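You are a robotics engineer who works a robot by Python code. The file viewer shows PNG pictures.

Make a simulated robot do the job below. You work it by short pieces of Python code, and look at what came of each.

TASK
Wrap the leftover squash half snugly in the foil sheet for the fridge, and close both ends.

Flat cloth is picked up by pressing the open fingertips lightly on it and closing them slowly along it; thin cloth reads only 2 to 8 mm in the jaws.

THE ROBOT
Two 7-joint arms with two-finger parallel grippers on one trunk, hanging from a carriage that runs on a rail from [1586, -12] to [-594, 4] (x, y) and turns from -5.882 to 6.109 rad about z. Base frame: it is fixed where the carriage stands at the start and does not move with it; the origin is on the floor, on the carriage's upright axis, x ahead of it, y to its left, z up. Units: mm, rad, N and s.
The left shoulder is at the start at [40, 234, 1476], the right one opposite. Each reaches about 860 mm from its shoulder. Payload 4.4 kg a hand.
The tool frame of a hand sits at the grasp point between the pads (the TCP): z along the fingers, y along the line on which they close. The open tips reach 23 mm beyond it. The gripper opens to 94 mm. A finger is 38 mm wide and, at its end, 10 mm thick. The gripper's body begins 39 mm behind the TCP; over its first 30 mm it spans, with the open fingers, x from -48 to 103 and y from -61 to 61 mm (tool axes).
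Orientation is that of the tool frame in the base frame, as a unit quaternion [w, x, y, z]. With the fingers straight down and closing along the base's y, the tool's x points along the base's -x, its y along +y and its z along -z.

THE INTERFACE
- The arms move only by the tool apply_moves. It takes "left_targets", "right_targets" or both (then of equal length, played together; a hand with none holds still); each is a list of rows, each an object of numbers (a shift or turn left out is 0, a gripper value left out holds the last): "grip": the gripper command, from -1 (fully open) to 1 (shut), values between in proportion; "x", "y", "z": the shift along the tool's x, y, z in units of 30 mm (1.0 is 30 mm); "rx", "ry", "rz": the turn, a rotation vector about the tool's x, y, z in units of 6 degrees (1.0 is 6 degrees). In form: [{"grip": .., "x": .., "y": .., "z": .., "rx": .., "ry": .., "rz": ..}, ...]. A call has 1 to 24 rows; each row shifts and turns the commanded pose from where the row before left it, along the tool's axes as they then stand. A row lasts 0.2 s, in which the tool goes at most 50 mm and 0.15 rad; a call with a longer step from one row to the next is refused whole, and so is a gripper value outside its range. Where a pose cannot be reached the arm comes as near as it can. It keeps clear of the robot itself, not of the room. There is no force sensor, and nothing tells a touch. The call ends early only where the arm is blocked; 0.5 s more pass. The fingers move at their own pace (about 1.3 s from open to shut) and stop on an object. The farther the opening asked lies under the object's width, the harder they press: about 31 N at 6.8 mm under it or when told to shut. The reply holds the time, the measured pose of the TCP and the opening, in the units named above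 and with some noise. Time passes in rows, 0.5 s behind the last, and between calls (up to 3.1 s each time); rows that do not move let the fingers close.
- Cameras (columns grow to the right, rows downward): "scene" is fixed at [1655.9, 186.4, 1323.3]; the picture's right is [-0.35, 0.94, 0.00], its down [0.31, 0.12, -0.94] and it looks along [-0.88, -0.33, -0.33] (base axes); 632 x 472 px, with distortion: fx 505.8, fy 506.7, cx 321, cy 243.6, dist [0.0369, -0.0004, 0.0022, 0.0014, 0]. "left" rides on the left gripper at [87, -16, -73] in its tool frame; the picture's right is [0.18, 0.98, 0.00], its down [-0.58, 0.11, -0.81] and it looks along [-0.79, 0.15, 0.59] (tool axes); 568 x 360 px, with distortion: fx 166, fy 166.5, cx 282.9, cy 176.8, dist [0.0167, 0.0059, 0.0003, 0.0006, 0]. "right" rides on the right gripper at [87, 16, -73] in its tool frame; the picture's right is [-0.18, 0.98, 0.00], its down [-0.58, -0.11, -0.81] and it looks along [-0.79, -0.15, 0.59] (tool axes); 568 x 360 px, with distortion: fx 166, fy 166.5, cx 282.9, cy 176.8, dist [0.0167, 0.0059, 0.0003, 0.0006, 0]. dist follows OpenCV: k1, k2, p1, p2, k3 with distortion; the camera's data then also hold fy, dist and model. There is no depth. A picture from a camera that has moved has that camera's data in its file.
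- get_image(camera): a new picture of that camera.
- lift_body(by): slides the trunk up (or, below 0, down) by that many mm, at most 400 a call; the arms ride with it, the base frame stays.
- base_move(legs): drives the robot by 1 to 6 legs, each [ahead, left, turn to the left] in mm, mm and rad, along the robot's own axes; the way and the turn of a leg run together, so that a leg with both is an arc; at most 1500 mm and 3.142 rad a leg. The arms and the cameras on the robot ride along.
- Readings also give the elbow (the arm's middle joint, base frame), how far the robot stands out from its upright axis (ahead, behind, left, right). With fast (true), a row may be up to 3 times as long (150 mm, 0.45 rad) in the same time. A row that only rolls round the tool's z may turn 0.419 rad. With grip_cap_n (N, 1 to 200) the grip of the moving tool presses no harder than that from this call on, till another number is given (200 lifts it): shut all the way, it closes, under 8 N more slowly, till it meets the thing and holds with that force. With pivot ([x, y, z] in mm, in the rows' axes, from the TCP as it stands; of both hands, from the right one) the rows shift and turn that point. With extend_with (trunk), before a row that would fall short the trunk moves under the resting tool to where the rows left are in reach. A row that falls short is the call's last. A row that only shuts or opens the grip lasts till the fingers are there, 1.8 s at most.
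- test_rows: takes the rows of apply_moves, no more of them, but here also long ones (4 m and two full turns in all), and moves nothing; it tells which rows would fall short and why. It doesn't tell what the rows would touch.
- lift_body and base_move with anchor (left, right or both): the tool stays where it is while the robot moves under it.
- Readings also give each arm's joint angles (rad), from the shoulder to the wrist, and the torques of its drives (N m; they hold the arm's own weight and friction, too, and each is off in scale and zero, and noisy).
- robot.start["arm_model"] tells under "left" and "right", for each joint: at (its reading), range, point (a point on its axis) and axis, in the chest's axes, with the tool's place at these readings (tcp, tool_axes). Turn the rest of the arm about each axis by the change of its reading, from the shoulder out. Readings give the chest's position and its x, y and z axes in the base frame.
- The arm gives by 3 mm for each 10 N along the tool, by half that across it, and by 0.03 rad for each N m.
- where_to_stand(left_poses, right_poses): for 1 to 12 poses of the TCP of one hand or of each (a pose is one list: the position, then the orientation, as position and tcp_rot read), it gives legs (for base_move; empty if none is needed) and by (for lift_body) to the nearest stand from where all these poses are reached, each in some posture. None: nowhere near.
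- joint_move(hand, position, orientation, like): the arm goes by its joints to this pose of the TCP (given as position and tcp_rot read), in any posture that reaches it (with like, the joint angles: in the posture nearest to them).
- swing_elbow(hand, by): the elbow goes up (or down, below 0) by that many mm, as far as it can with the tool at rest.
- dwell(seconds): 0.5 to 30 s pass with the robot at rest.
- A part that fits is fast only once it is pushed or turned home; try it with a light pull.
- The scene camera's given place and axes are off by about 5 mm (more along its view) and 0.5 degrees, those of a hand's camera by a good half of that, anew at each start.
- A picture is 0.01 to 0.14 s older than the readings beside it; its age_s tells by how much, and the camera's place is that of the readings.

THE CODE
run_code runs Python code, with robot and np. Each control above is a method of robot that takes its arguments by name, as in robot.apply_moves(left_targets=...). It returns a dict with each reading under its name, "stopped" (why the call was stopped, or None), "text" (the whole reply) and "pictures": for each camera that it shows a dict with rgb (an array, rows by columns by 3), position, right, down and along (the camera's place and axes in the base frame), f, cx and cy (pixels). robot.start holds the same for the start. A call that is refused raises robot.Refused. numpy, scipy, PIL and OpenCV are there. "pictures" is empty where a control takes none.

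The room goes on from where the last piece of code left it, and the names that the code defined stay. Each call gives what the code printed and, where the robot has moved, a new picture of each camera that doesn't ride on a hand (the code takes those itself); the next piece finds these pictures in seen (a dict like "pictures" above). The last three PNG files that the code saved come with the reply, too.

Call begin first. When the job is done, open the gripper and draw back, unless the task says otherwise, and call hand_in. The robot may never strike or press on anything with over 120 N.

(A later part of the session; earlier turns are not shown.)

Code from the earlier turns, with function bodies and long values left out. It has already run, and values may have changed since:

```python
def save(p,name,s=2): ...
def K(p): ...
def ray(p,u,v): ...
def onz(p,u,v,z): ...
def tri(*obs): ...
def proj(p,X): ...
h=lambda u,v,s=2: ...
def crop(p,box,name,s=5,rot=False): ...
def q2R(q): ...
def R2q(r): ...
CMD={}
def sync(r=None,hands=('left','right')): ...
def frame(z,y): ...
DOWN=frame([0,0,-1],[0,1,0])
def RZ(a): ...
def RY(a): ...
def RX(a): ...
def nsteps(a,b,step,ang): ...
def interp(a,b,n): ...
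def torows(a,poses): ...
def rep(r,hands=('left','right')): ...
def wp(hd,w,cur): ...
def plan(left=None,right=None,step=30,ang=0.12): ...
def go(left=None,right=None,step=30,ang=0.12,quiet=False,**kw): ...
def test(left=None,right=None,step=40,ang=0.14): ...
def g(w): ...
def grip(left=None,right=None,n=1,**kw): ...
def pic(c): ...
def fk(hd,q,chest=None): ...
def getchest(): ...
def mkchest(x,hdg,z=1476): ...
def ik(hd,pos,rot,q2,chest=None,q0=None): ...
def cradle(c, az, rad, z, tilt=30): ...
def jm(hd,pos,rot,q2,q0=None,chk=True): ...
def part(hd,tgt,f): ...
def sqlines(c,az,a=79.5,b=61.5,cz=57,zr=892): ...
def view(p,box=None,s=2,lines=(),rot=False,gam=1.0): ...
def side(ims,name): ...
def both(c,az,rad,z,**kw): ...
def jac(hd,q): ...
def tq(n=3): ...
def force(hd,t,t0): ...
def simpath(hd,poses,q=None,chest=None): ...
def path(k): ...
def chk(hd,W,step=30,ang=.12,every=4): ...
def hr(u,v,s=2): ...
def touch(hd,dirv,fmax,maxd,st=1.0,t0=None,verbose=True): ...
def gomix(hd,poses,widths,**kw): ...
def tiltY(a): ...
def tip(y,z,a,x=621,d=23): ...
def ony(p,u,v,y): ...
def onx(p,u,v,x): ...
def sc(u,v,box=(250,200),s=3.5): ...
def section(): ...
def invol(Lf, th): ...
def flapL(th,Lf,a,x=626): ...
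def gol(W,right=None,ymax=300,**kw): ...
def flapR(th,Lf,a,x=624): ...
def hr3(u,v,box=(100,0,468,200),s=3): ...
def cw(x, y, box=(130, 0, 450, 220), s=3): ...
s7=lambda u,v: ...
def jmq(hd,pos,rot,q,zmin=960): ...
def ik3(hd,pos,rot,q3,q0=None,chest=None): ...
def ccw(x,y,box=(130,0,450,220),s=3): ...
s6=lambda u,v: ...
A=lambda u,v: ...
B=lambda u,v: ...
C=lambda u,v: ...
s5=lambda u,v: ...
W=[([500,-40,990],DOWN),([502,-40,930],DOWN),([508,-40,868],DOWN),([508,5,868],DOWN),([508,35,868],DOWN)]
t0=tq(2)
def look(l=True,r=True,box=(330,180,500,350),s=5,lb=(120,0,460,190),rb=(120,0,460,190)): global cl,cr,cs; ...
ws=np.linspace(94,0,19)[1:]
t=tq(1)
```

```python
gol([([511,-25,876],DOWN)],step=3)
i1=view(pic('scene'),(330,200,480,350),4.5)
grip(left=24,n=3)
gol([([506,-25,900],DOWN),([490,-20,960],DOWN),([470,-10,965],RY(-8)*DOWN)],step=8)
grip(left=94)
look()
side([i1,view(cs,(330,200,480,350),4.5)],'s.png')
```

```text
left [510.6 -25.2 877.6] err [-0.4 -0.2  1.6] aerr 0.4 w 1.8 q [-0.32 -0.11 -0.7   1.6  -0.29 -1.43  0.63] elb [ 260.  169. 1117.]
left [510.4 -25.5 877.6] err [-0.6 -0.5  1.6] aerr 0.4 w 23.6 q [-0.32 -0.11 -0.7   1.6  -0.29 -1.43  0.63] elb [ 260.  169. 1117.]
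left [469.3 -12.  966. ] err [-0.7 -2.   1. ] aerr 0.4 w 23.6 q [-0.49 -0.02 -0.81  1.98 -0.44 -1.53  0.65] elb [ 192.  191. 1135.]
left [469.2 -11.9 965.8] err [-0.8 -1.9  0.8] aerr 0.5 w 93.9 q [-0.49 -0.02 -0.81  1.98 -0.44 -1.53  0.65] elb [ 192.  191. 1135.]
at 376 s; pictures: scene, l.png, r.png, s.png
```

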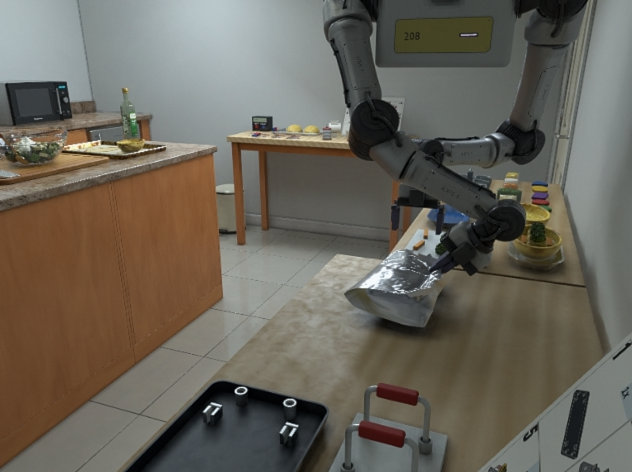

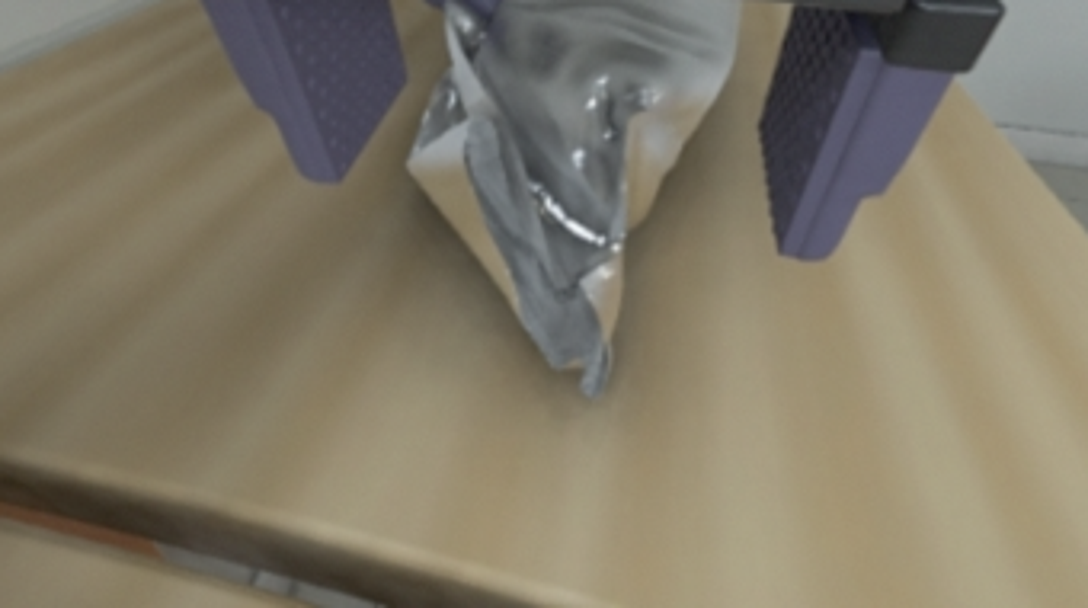

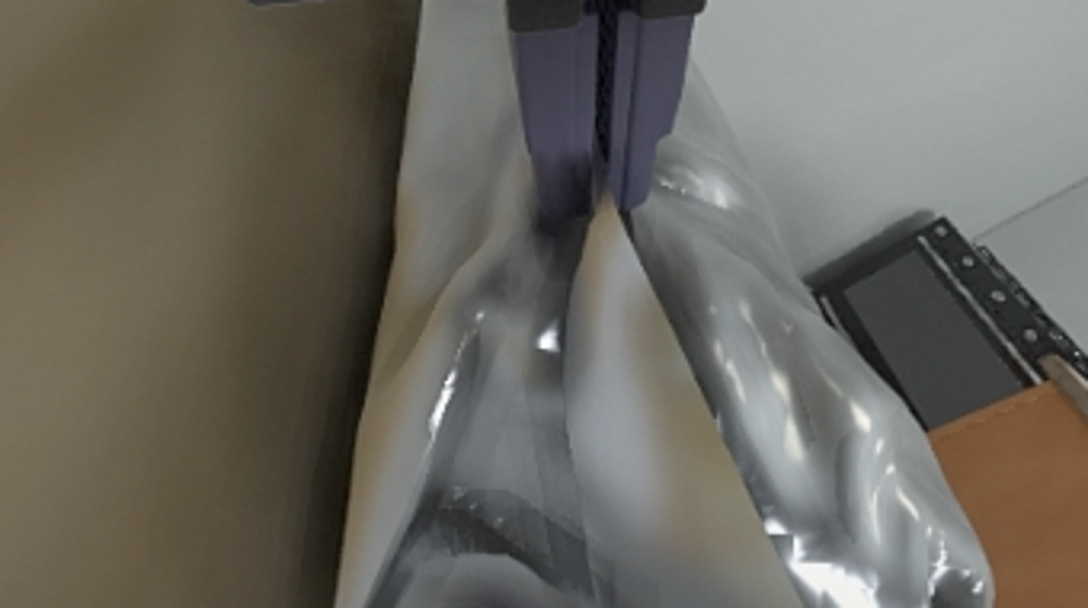

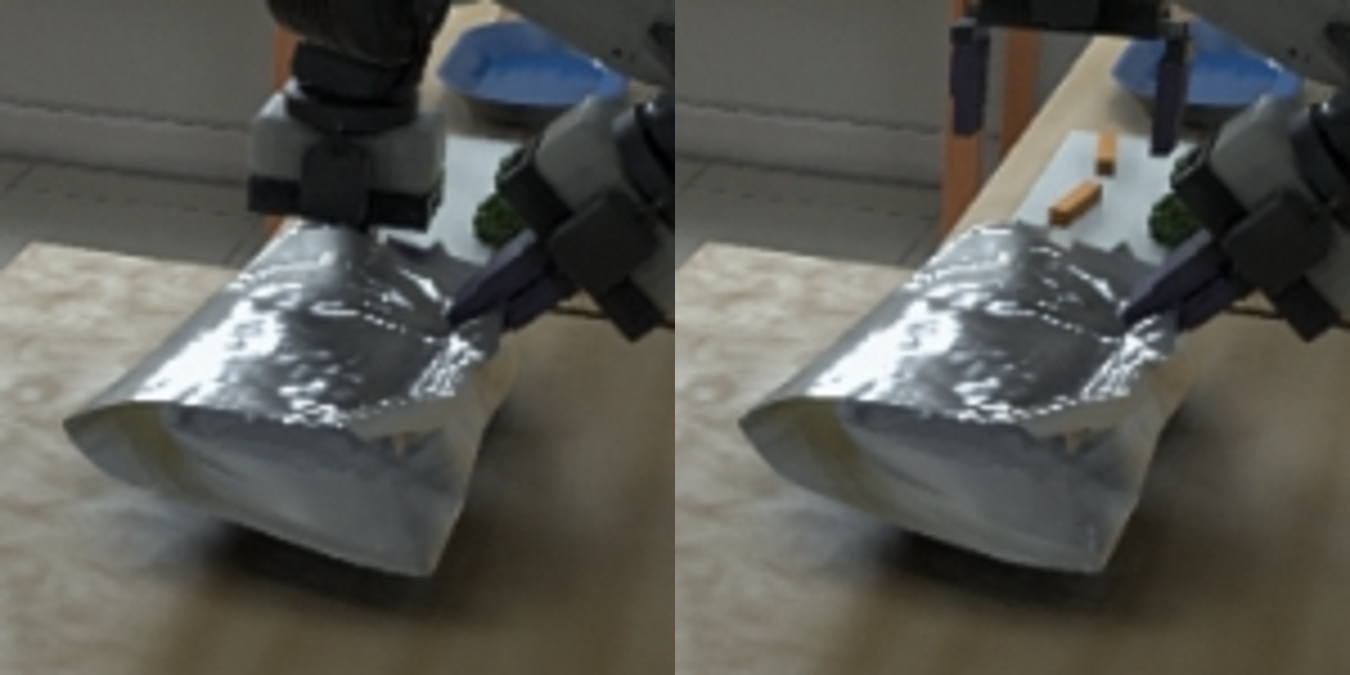

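```python
e1=cl
gol([([520,15,965],DOWN)],step=12)
e2=pic('left'); view(e2,(120,0,460,190),3.2,gam=.8,rot=True).save('l2.png')
gol([([500,-45,955],DOWN)],step=12)
e3=pic('left'); view(e3,(120,0,460,190),3.2,gam=.8,rot=True).save('l3.png')
LB=lambda u,v:hr3(u,v,(120,0,460,190),3.2)
```

```text
left [517.5  12.9 967.8] err [-2.5 -2.1  2.8] aerr 0.3 w 93.9 q [-0.36 -0.06 -0.68  1.95 -0.26 -1.7   0.54] elb [ 243.  186. 1118.]
left [499.9 -46.1 955.9] err [-0.1 -1.1  0.9] aerr 0.3 w 93.9 q [-0.37 -0.14 -0.77  1.83 -0.36 -1.64  0.62] elb [ 237.  152. 1125.]
at 380 s; pictures: scene, l2.png, l3.png
```

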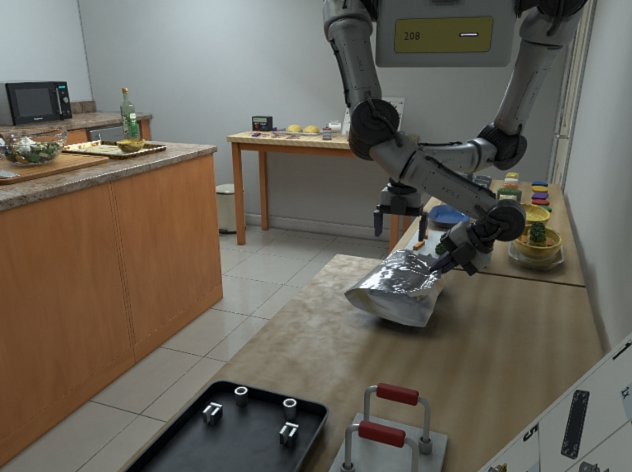

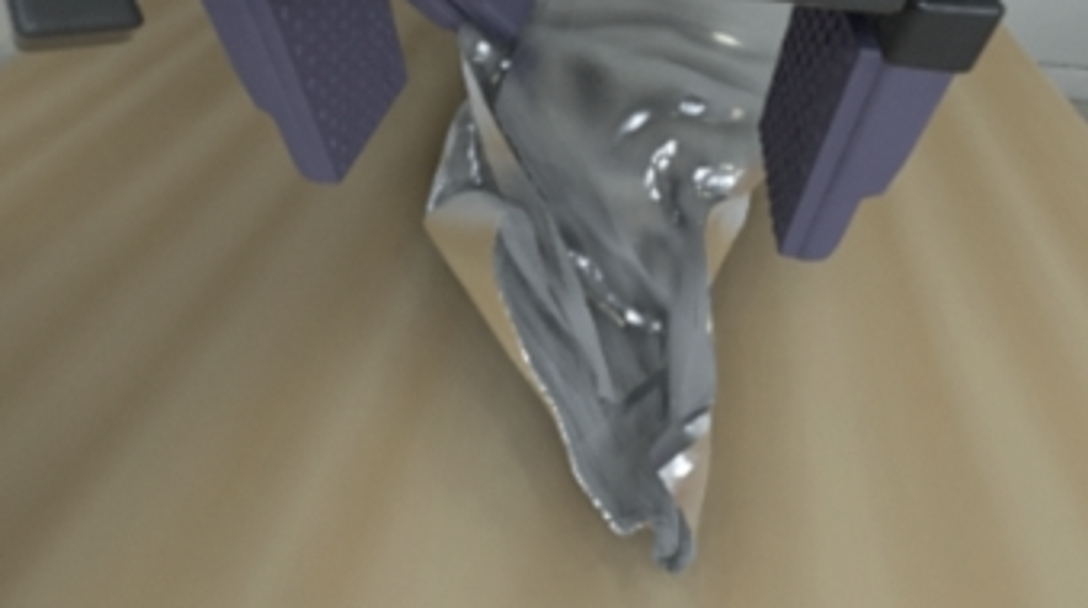

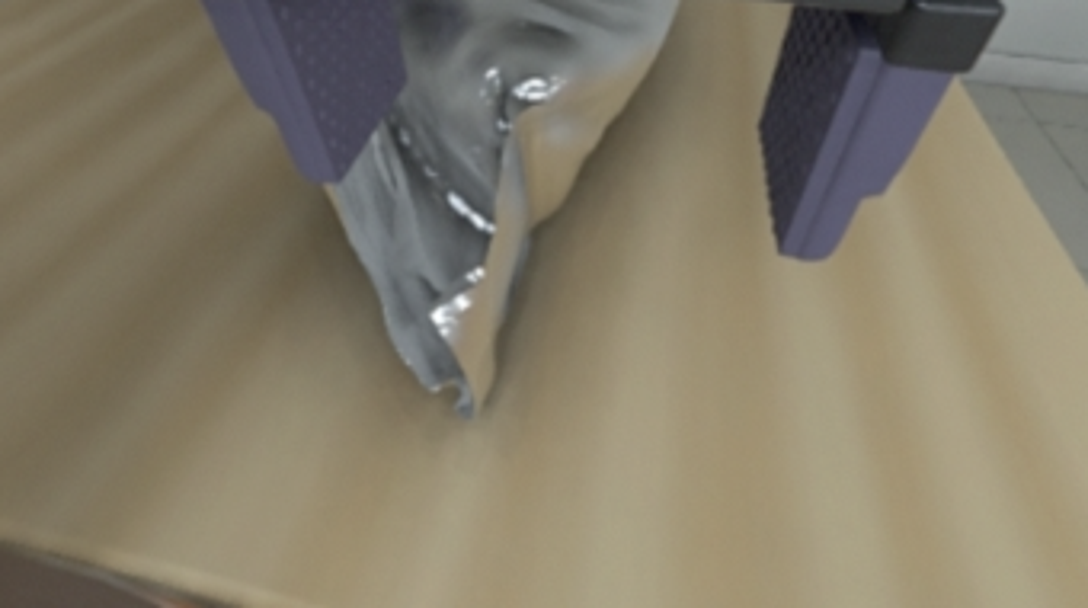

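```python
print('tip',tri((e1,*LB(593,396)),(e2,*LB(675,571)),(e3,*LB(468,416))))
print('tip2',tri((e1,*LB(560,368)),(e2,*LB(622,533)),(e3,*LB(433,391))))
print('fin corner',tri((e1,*LB(582,282)),(e2,*LB(657,470)),(e3,*LB(432,315))))
print('fin root',tri((e1,*LB(628,115)),(e2,*LB(710,208)),(e3,*LB(517,115))))
print('left bulge',tri((e1,*LB(408,162)),(e2,*LB(426,218))))
print('left lobe top',tri((e1,*LB(478,120)),(e2,*LB(515,208))))
print('flap2 corner',tri((e1,*LB(545,280)),(e2,*LB(610,400)),(e3,*LB(410,225))))
```

```text
tip (array([465.6, -23.5, 853.2]), [1.3, 0.9, 0.4])
tip2 (array([470. , -11.1, 854.1]), [0.9, 0.4, 1.0])
fin corner (array([472.9, -16. , 893.2]), [0.5, 0.3, 0.6])
fin root (array([526.8, -24.5, 914.2]), [1.6, 1.4, 1.5])
left bulge (array([545. ,  75.1, 859. ]), [0.6, 0.6])
left lobe top (array([521.9,  30.2, 907.6]), [1.0, 1.0])
flap2 corner (array([486.2,  -2.9, 889.6]), [9.3, 1.2, 10.1])
at 380 s; pictures: none, as the robot has not moved
```

```python
W=[([508,13,950],DOWN),([508,13,900],DOWN),([510,13,867],DOWN)]
test(left=W)
gol(W[:1],step=12,quiet=True); t0=tq(2)
gol(W[1:],step=6); t=tq(1); print(force('left',t,t0),force('right',t,t0))
e1=pic('left'); view(e1,(120,0,460,190),3.2,gam=.8,rot=True).save('l2.png')
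ws=np.linspace(94,0,19)[1:]
gomix('left',[(np.array([510+3*(94-w)/94,13-(94-w)/94*28,867]),DOWN) for w in ws],ws)
grip(left=0); t=tq(1); print(force('left',t,t0),force('right',t,t0))
look(r=False)
```

```text
left every row is in reach
left [509.7  12.6 867.7] err [-0.3 -0.4  0.7] aerr 0.3 w 93.9 q [-0.34 -0.04 -0.66  1.65 -0.24 -1.4   0.59] elb [ 250.  196. 1115.]
[-0.5 -0.3  0.8] [-0.   0.4  0.6]
left [514.3 -16.7 867.5] err [ 1.3 -1.7  0.5] aerr 0.6 w 4.1 q [-0.31 -0.1  -0.68  1.58 -0.27 -1.4   0.62] elb [ 262.  170. 1114.]
left [514.3 -16.6 867.5] err [ 1.3 -1.6  0.5] aerr 0.6 w 4.1 q [-0.31 -0.1  -0.68  1.58 -0.27 -1.4   0.62] elb [ 262.  170. 1114.]
[-0.2  1.7  0.6] [-1.  -1.1 -0.8]
at 391 s; pictures: scene, l2.png, s.png, l.png
```

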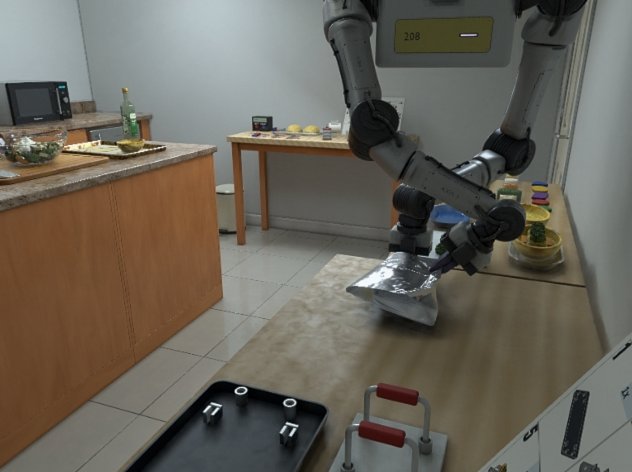

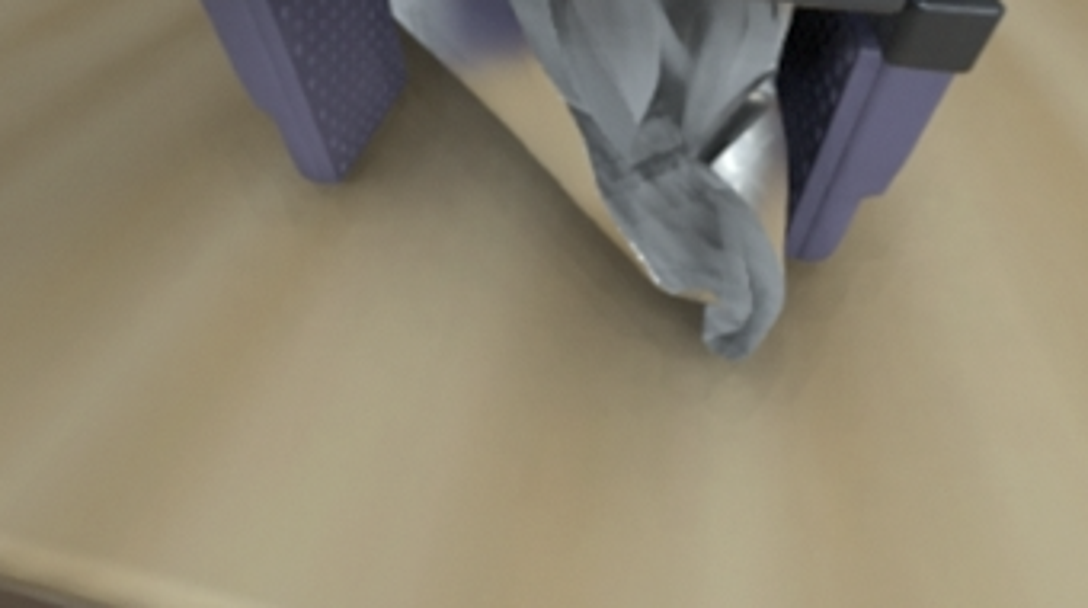

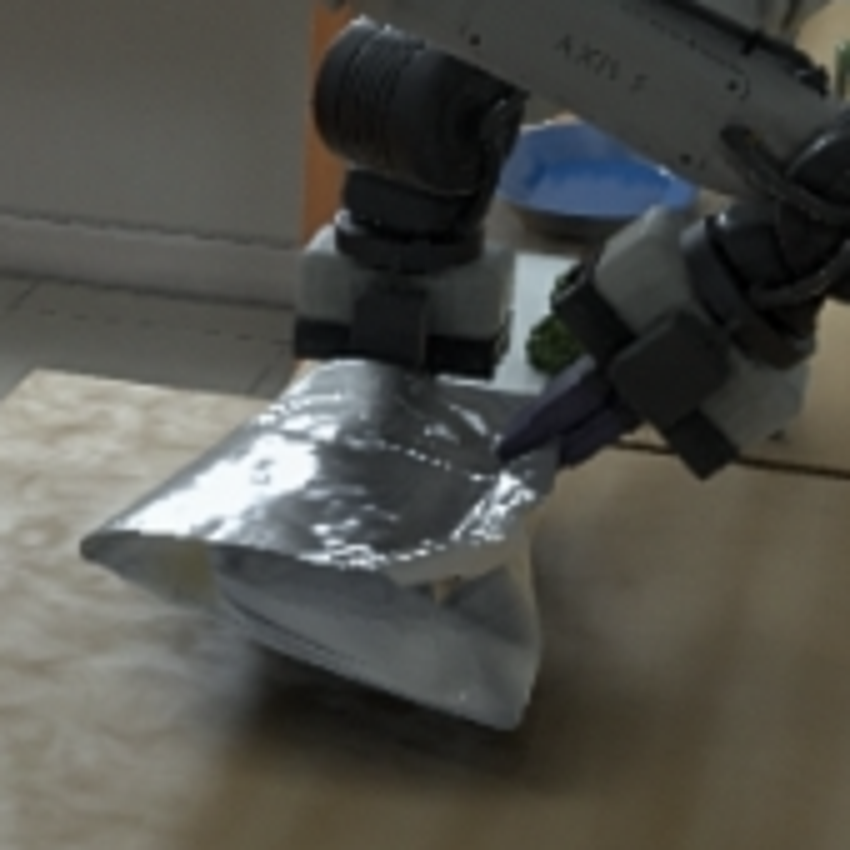

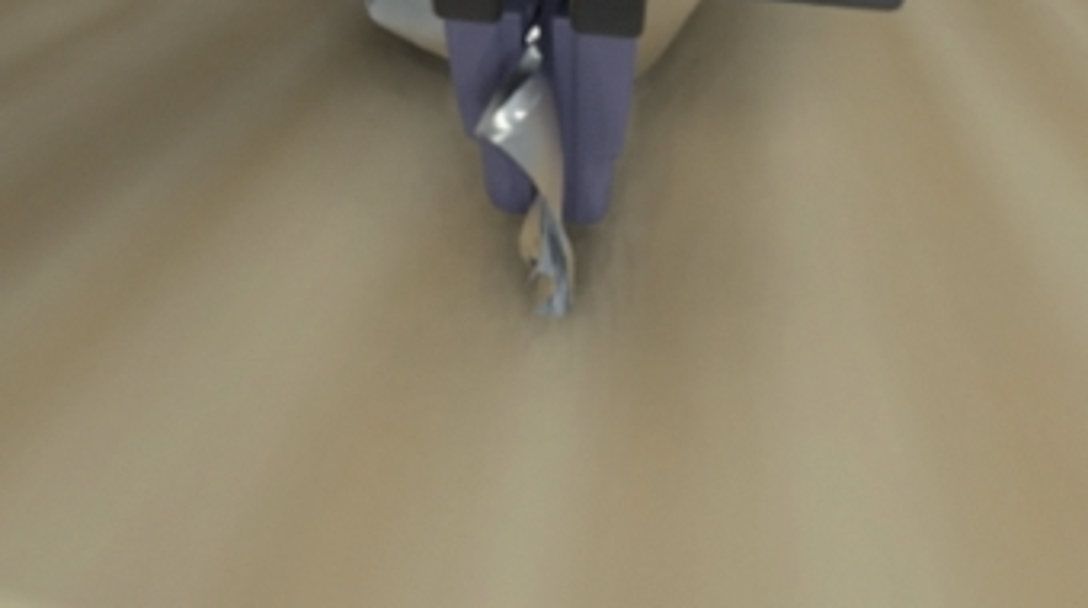

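```python
grip(right=12,n=2)
p,Rm=CMD['right']
go(right=[(p-Rm.apply([0,0,32])+[0,0,3],Rm)],step=5)
go(right=[([660,90,985],tiltY(25))],step=15)
look(l=False,box=(330,200,480,350),s=6)
```

```text
right [623.7  70.2 922.8] err [-0.3 -1.1 -0.5] aerr 0.6 w 12.3 q [ 0.68 -0.24 -1.81  0.93  0.8  -1.93  1.54] elb [ 592.  -97. 1196.]
right [622.7  94.6 950.4] err [-1.3  0.7  1.5] aerr 0.6 w 12.3 q [ 0.7  -0.28 -1.78  0.95  0.81 -1.98  1.55] elb [ 595.  -85. 1205.]
right [659.9  90.9 985.1] err [-0.1  0.9  0.1] aerr 0.6 w 12.3 q [ 0.79 -0.07 -1.66  1.31  0.83 -1.83  1.57] elb [ 638. -155. 1216.]
at 396 s; pictures: scene, s.png, r.png
```

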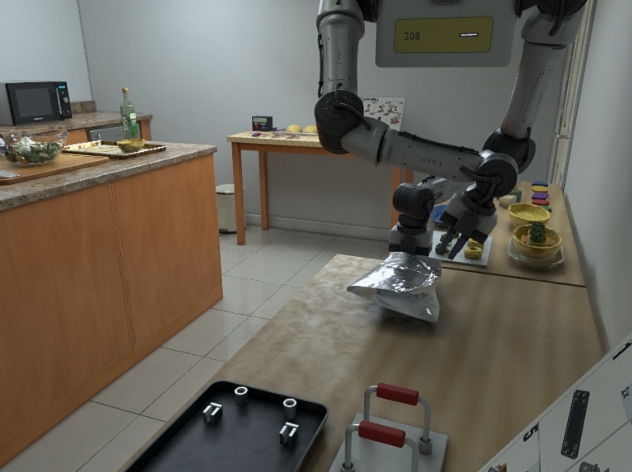

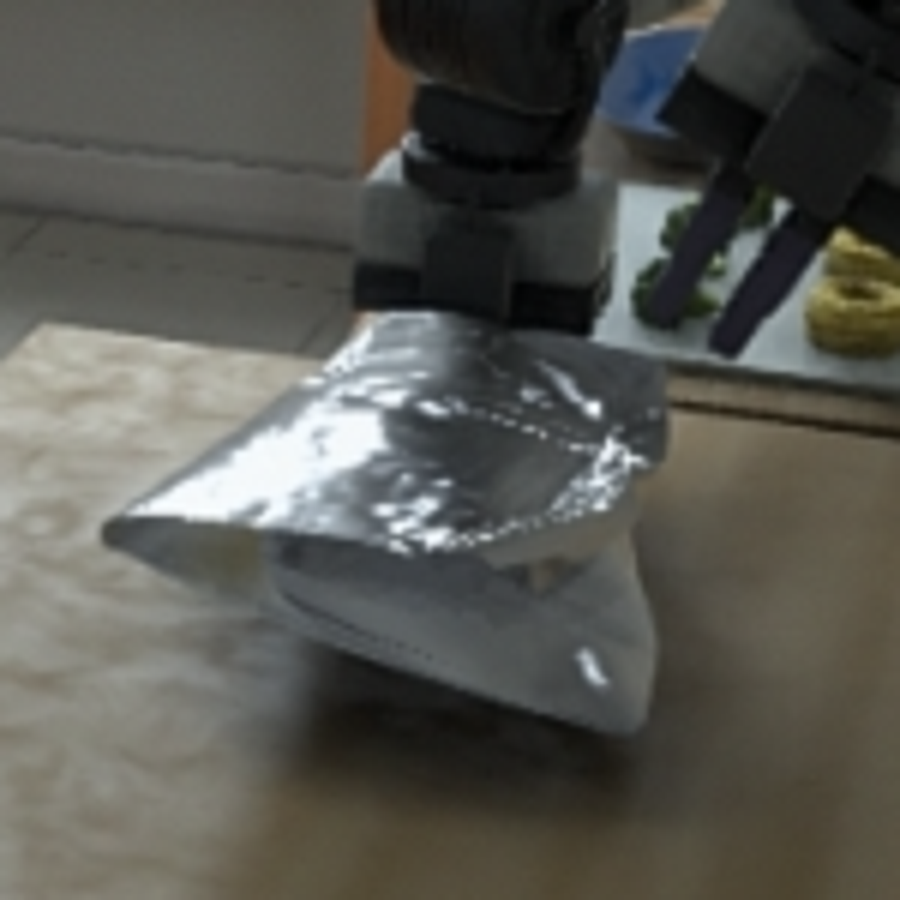

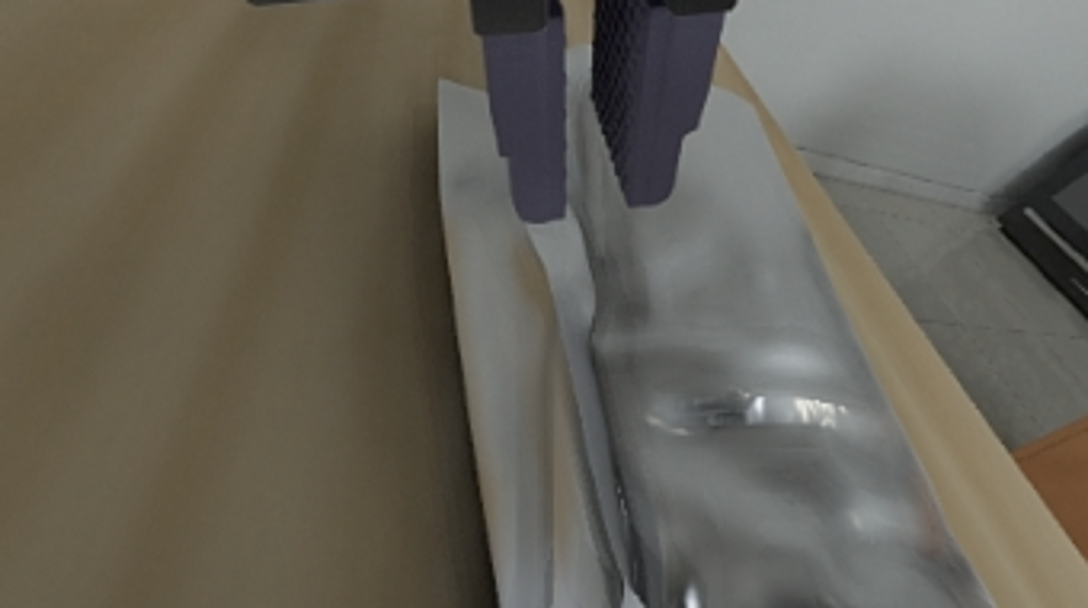

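```python
D180=RZ(180)*DOWN
W=[([740,20,1010],DOWN),([770,0,1010],RZ(90)*DOWN),([790,-10,1000],D180)]
chk('right',W); test(right=W)
go(right=W,step=20)
grip(right=94)
f1=pic('right'); view(f1,(120,0,460,190),3.2,gam=.8,rot=True).save('r1.png')
W=[([830,-20,950],RY(10)*D180)]; chk('right',W); test(right=W)
```

```text
right n 32 max elb y -193.0 max wrist y 125.0 min margin [1.76 0.43 0.58 0.91 1.64 0.27 1.3 ] end [ 1.21  0.28 -1.98  1.47  1.22 -1.05 -1.7 ] [ 726. -282. 1332.]
right every row is in reach
right [788.7  -8.  998.4] err [-1.3  2.  -1.6] aerr 0.8 w 12.3 q [ 1.19  0.28 -1.96  1.47  1.22 -1.08 -1.71] elb [ 724. -282. 1326.]
right [789.2  -8.5 998.8] err [-0.8  1.5 -1.2] aerr 0.8 w 93.9 q [ 1.19  0.28 -1.96  1.47  1.22 -1.08 -1.71] elb [ 726. -280. 1328.]
right n 3 max elb y -247.0 max wrist y -13.0 min margin [1.81 0.58 0.62 1.02 1.37 0.92 0.87] end [ 1.09  0.18 -1.9   1.05  1.49 -1.08 -2.13] [ 710. -247. 1293.]
right every row is in reach
at 405 s; pictures: scene, r1.png
```

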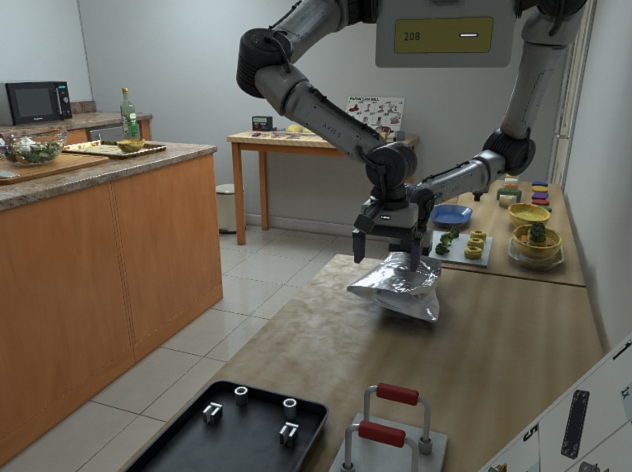

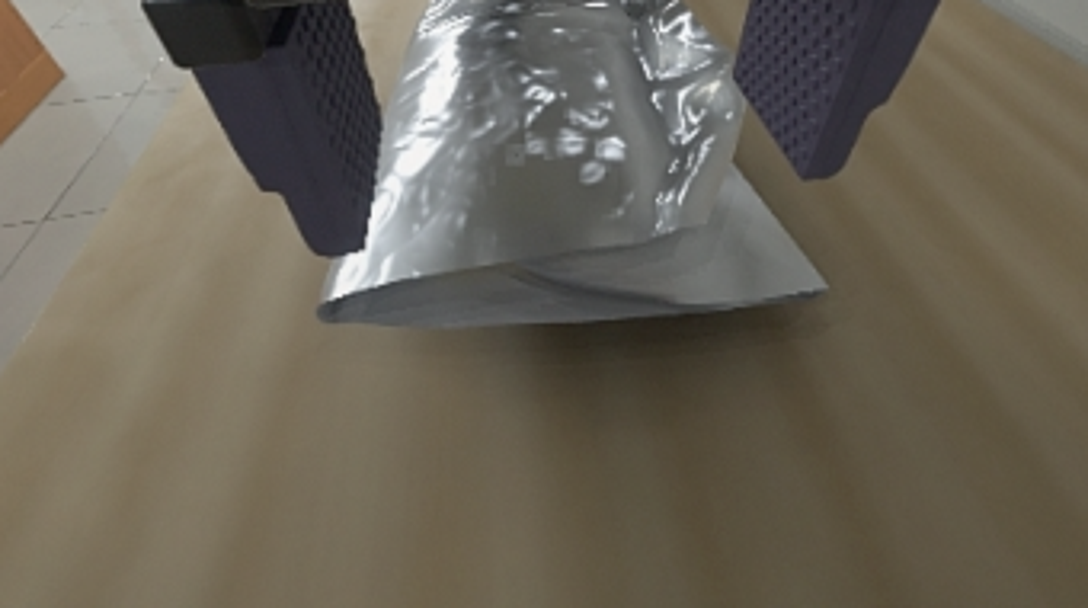

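```python
go(right=[([835,-10,915],RY(18)*D180)],step=15)
f2=pic('right'); view(f2,(120,0,460,190),3.2,gam=.8,rot=True).save('r2.png')
s6=lambda u,v:sc(u,v,(330,200),6)
print('-y corner',tri((f1,*LB(319,314)),(cs,*s6(103,533))))
print('+y corner',tri((f1,*LB(828,289)),(cs,*s6(638,735))))
print('flap2 corner',tri((f1,*LB(706,223)),(cs,*s6(500,568))))
print('flap2 lip',tri((f1,*LB(655,237)),(cs,*s6(420,552))))
print('hem',tri((f1,*LB(510,268)),(cs,*s6(272,590))))
```

```text
right [832.4  -9.7 914.1] err [-2.6  0.3 -0.9] aerr 0.8 w 93.9 q [ 0.98  0.01 -1.81  0.64  1.61 -1.2  -2.42] elb [ 684. -181. 1258.]
-y corner (array([779.1, -87. , 905.4]), [1.5, 1.5])
+y corner (array([788.8,  91.4, 871.9]), [2.3, 2.3])
flap2 corner (array([777.5,  41.9, 913.9]), [0.2, 0.2])
flap2 lip (array([784.3,  19.4, 919.7]), [1.8, 1.8])
hem (array([768.7, -29.4, 891. ]), [3.9, 3.9])
at 407 s; pictures: scene, r2.png
```

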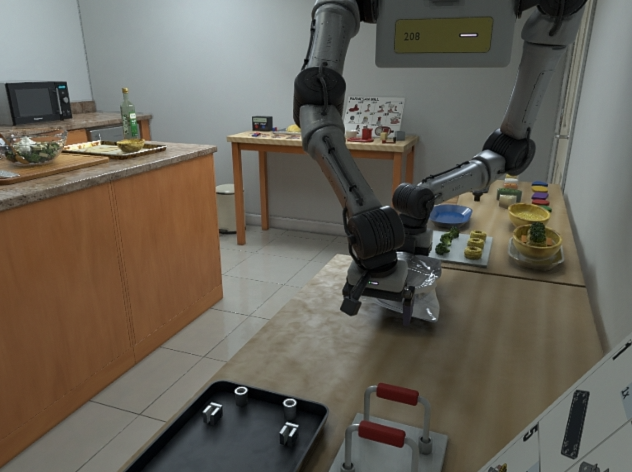

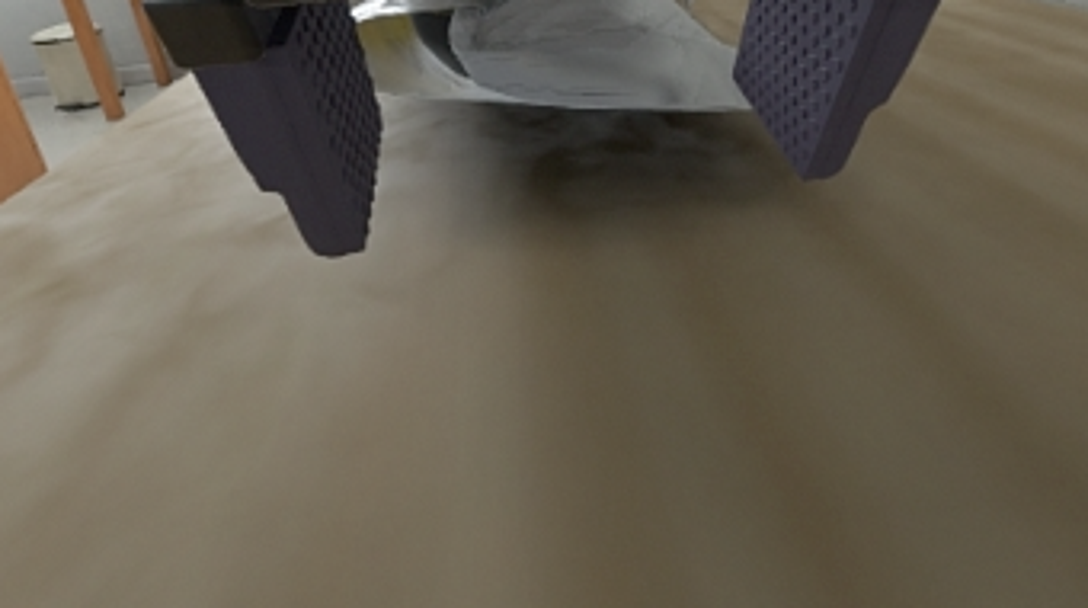

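```python
W=[([830,0,960],RY(10)*D180),([750,50,975],D180),([748,50,935],D180),([746,50,900],D180),([742,50,872],D180),([740,0,870],D180),([740,-45,870],D180)]
chk('right',W); test(right=W)
go(right=W[:2],step=15,quiet=True); t0=tq(2)
go(right=W[2:4],step=6); t=tq(1); print(force('left',t,t0),force('right',t,t0))
look(l=False,box=(330,200,480,350),s=6)
```

```text
right n 15 max elb y -192.0 max wrist y 50.0 min margin [1.83 0.43 0.49 0.84 1.32 0.86 0.75] end [ 0.98  0.25 -2.07  1.28  1.07 -0.86 -1.69] [ 684. -276. 1256.]
right every row is in reach
right [746.6  49.8 901.4] err [ 0.6 -0.2  1.4] aerr 0.8 w 93.9 q [ 1.01  0.05 -2.04  1.16  1.17 -0.95 -1.68] elb [ 688. -204. 1264.]
[ 0.  -0.2  0.1] [-0.1 -1.5  4.5]
at 414 s; pictures: scene, s.png, r.png
```

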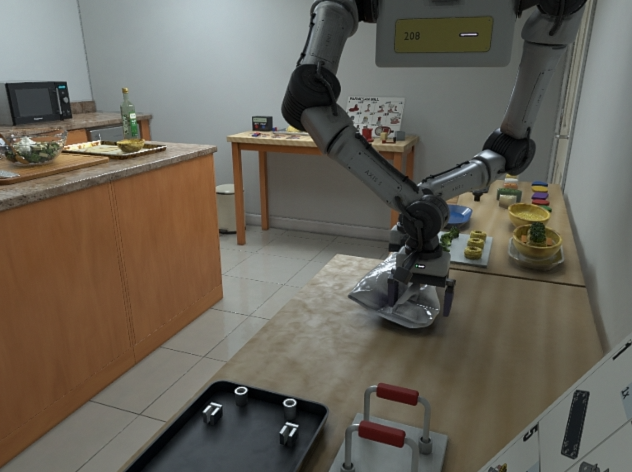

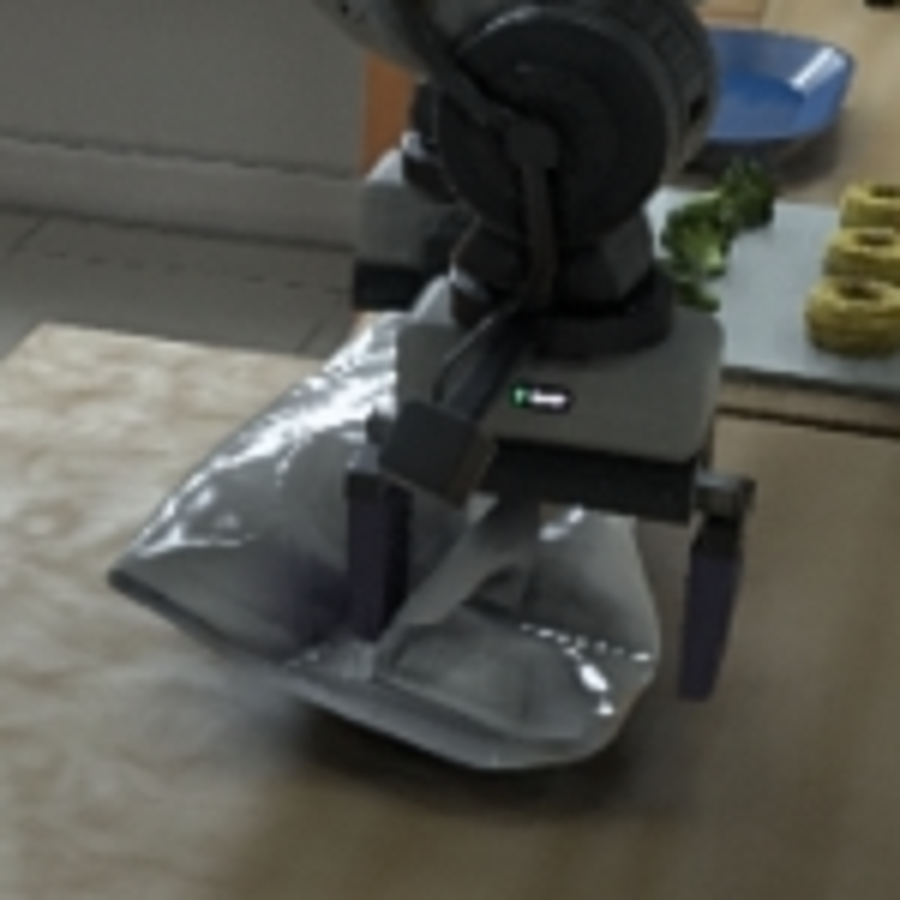

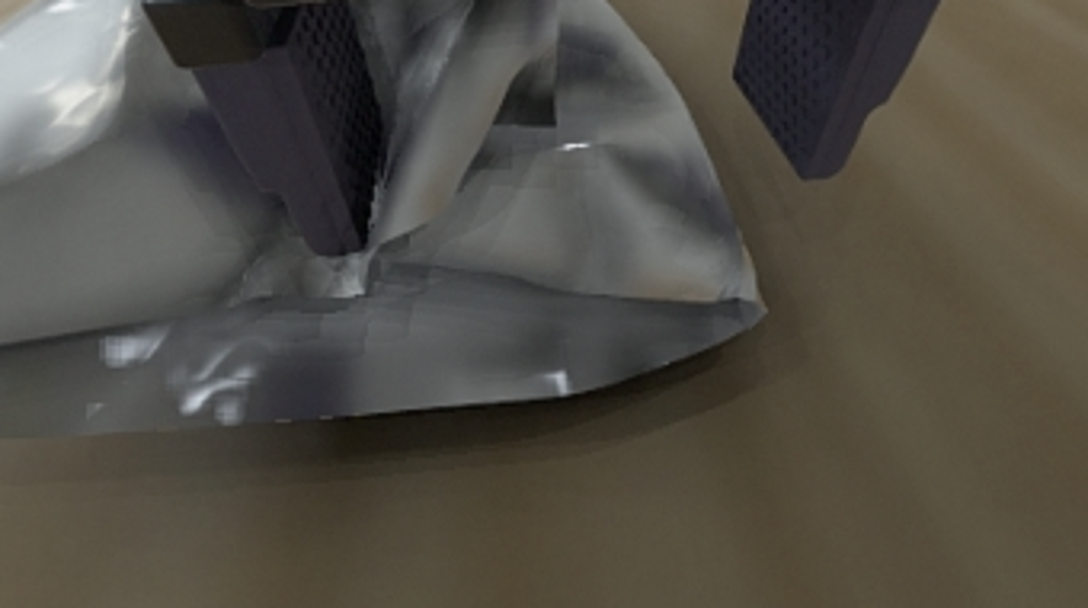

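```python
for p in ([745,48,892],[744,46,884],[743,45,876]):
    go(right=[(p,D180)],step=4,quiet=True); t=tq(1); f=force('right',t,t0); print(p,force('left',t,t0),f)
    if np.linalg.norm(f)>10: break
look(l=False,box=(330,200,480,350),s=6)
```

```text
[745, 48, 892] [ 0.  -0.   0.1] [ 0.4 -0.4  1.5]
[744, 46, 884] [ 0.1 -0.1 -0.1] [ 0.3 -1.3  3.4]
[743, 45, 876] [ 0.1 -0.1 -0.1] [ 0.5 -1.2  3.6]
at 419 s; pictures: scene, s.png, r.png
```

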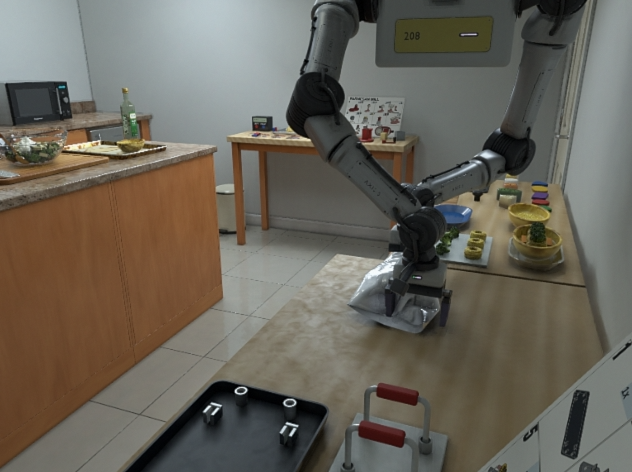

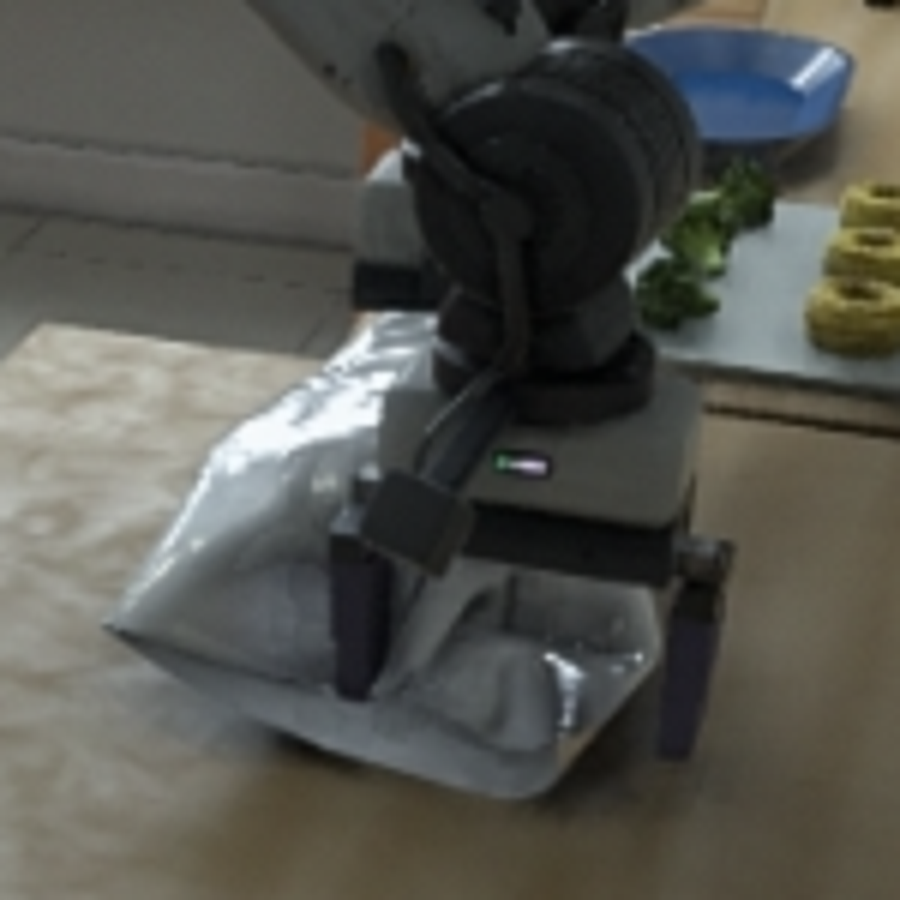

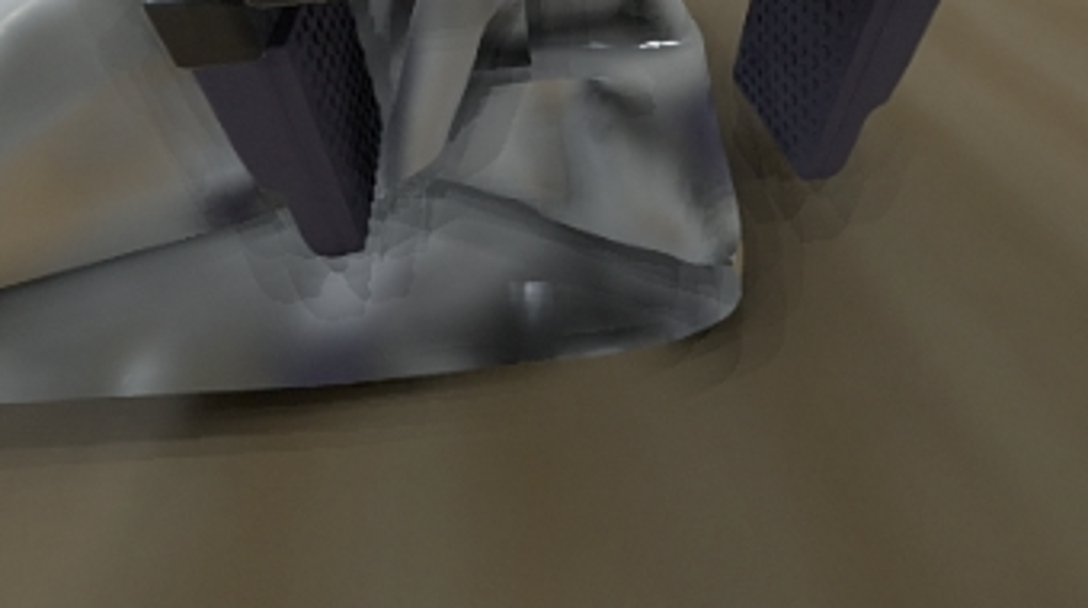

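```python
go(right=[([739,45,867],D180)],step=3,quiet=True); t=tq(1); print(force('left',t,t0),force('right',t,t0))
ws=np.linspace(94,0,19)[1:]
gomix('right',[(np.array([739-3*(94-w)/94,45-(94-w)/94*42,867+2*(94-w)/94]),D180) for w in ws],ws)
grip(right=0); t=tq(1); print(force('left',t,t0),force('right',t,t0))
look(l=False,box=(330,200,480,350),s=6)
```

```text
[ 0.1 -0.1  0.4] [ 0.6 -1.3  4.5]
right [732.9   2.9 868.8] err [-3.1 -0.1 -0.2] aerr 0.7 w 3.9 q [ 0.96  0.14 -2.06  1.19  1.1  -0.89 -1.68] elb [ 680. -233. 1249.]
right [732.8   3.  869. ] err [-3.2  0.   0. ] aerr 0.9 w 2.1 q [ 0.96  0.14 -2.06  1.19  1.1  -0.89 -1.68] elb [ 682. -236. 1252.]
[0.1 0.1 0.1] [-0.1 -0.2  4.3]
at 426 s; pictures: scene, s.png, r.png
```

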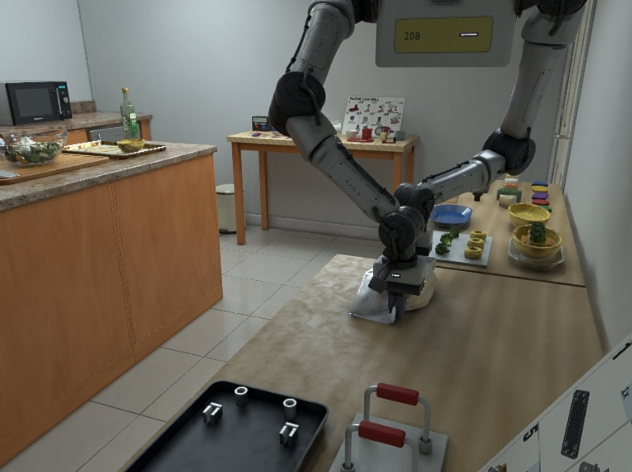

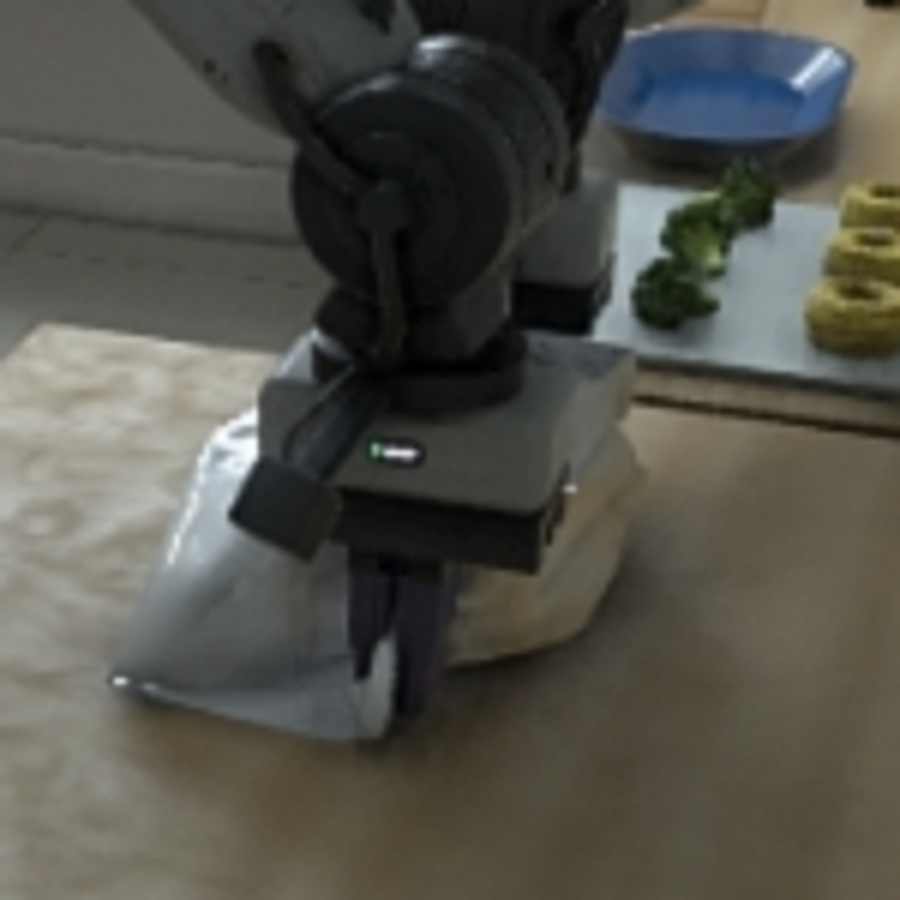

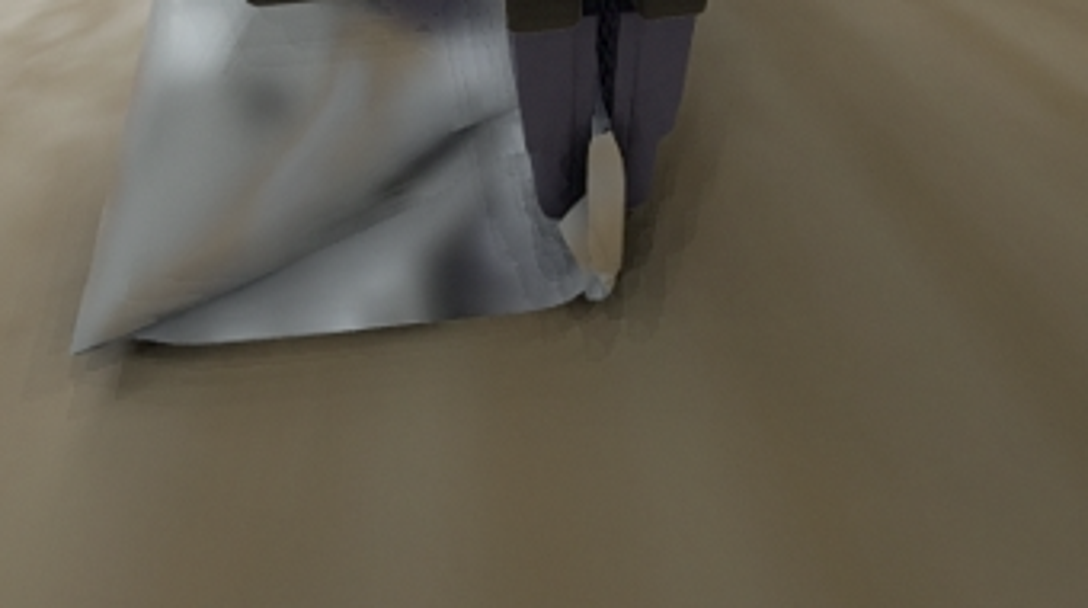

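```python
grip(right=20,n=3)
go(right=[([740,3,900],D180),([760,-10,955],D180)],step=8)
grip(right=94)
look(l=False,box=(330,200,480,350),s=6); f1=cr
go(right=[([745,-55,950],D180)],step=12)
f2=pic('right'); view(f2,(120,0,460,190),3.2,gam=.8,rot=True).save('r2.png')
```

```text
right [733.    3.4 868.4] err [-3.   0.4 -0.6] aerr 0.6 w 19.7 q [ 0.96  0.14 -2.06  1.19  1.1  -0.89 -1.68] elb [ 682. -235. 1248.]
right [757.7  -8.9 955.2] err [-2.3  1.1  0.2] aerr 0.7 w 20.1 q [ 1.13  0.24 -2.03  1.44  1.15 -1.   -1.64] elb [ 716. -271. 1306.]
right [757.8  -8.6 955.4] err [-2.2  1.4  0.4] aerr 0.7 w 93.9 q [ 1.13  0.24 -2.03  1.44  1.15 -1.   -1.63] elb [ 716. -271. 1306.]
right [743.7 -53.5 950.4] err [-1.3  1.5  0.4] aerr 0.6 w 93.9 q [ 1.14  0.35 -2.08  1.56  1.09 -0.97 -1.59] elb [ 710. -311. 1312.]
at 433 s; pictures: scene, s.png, r.png, r2.png
```

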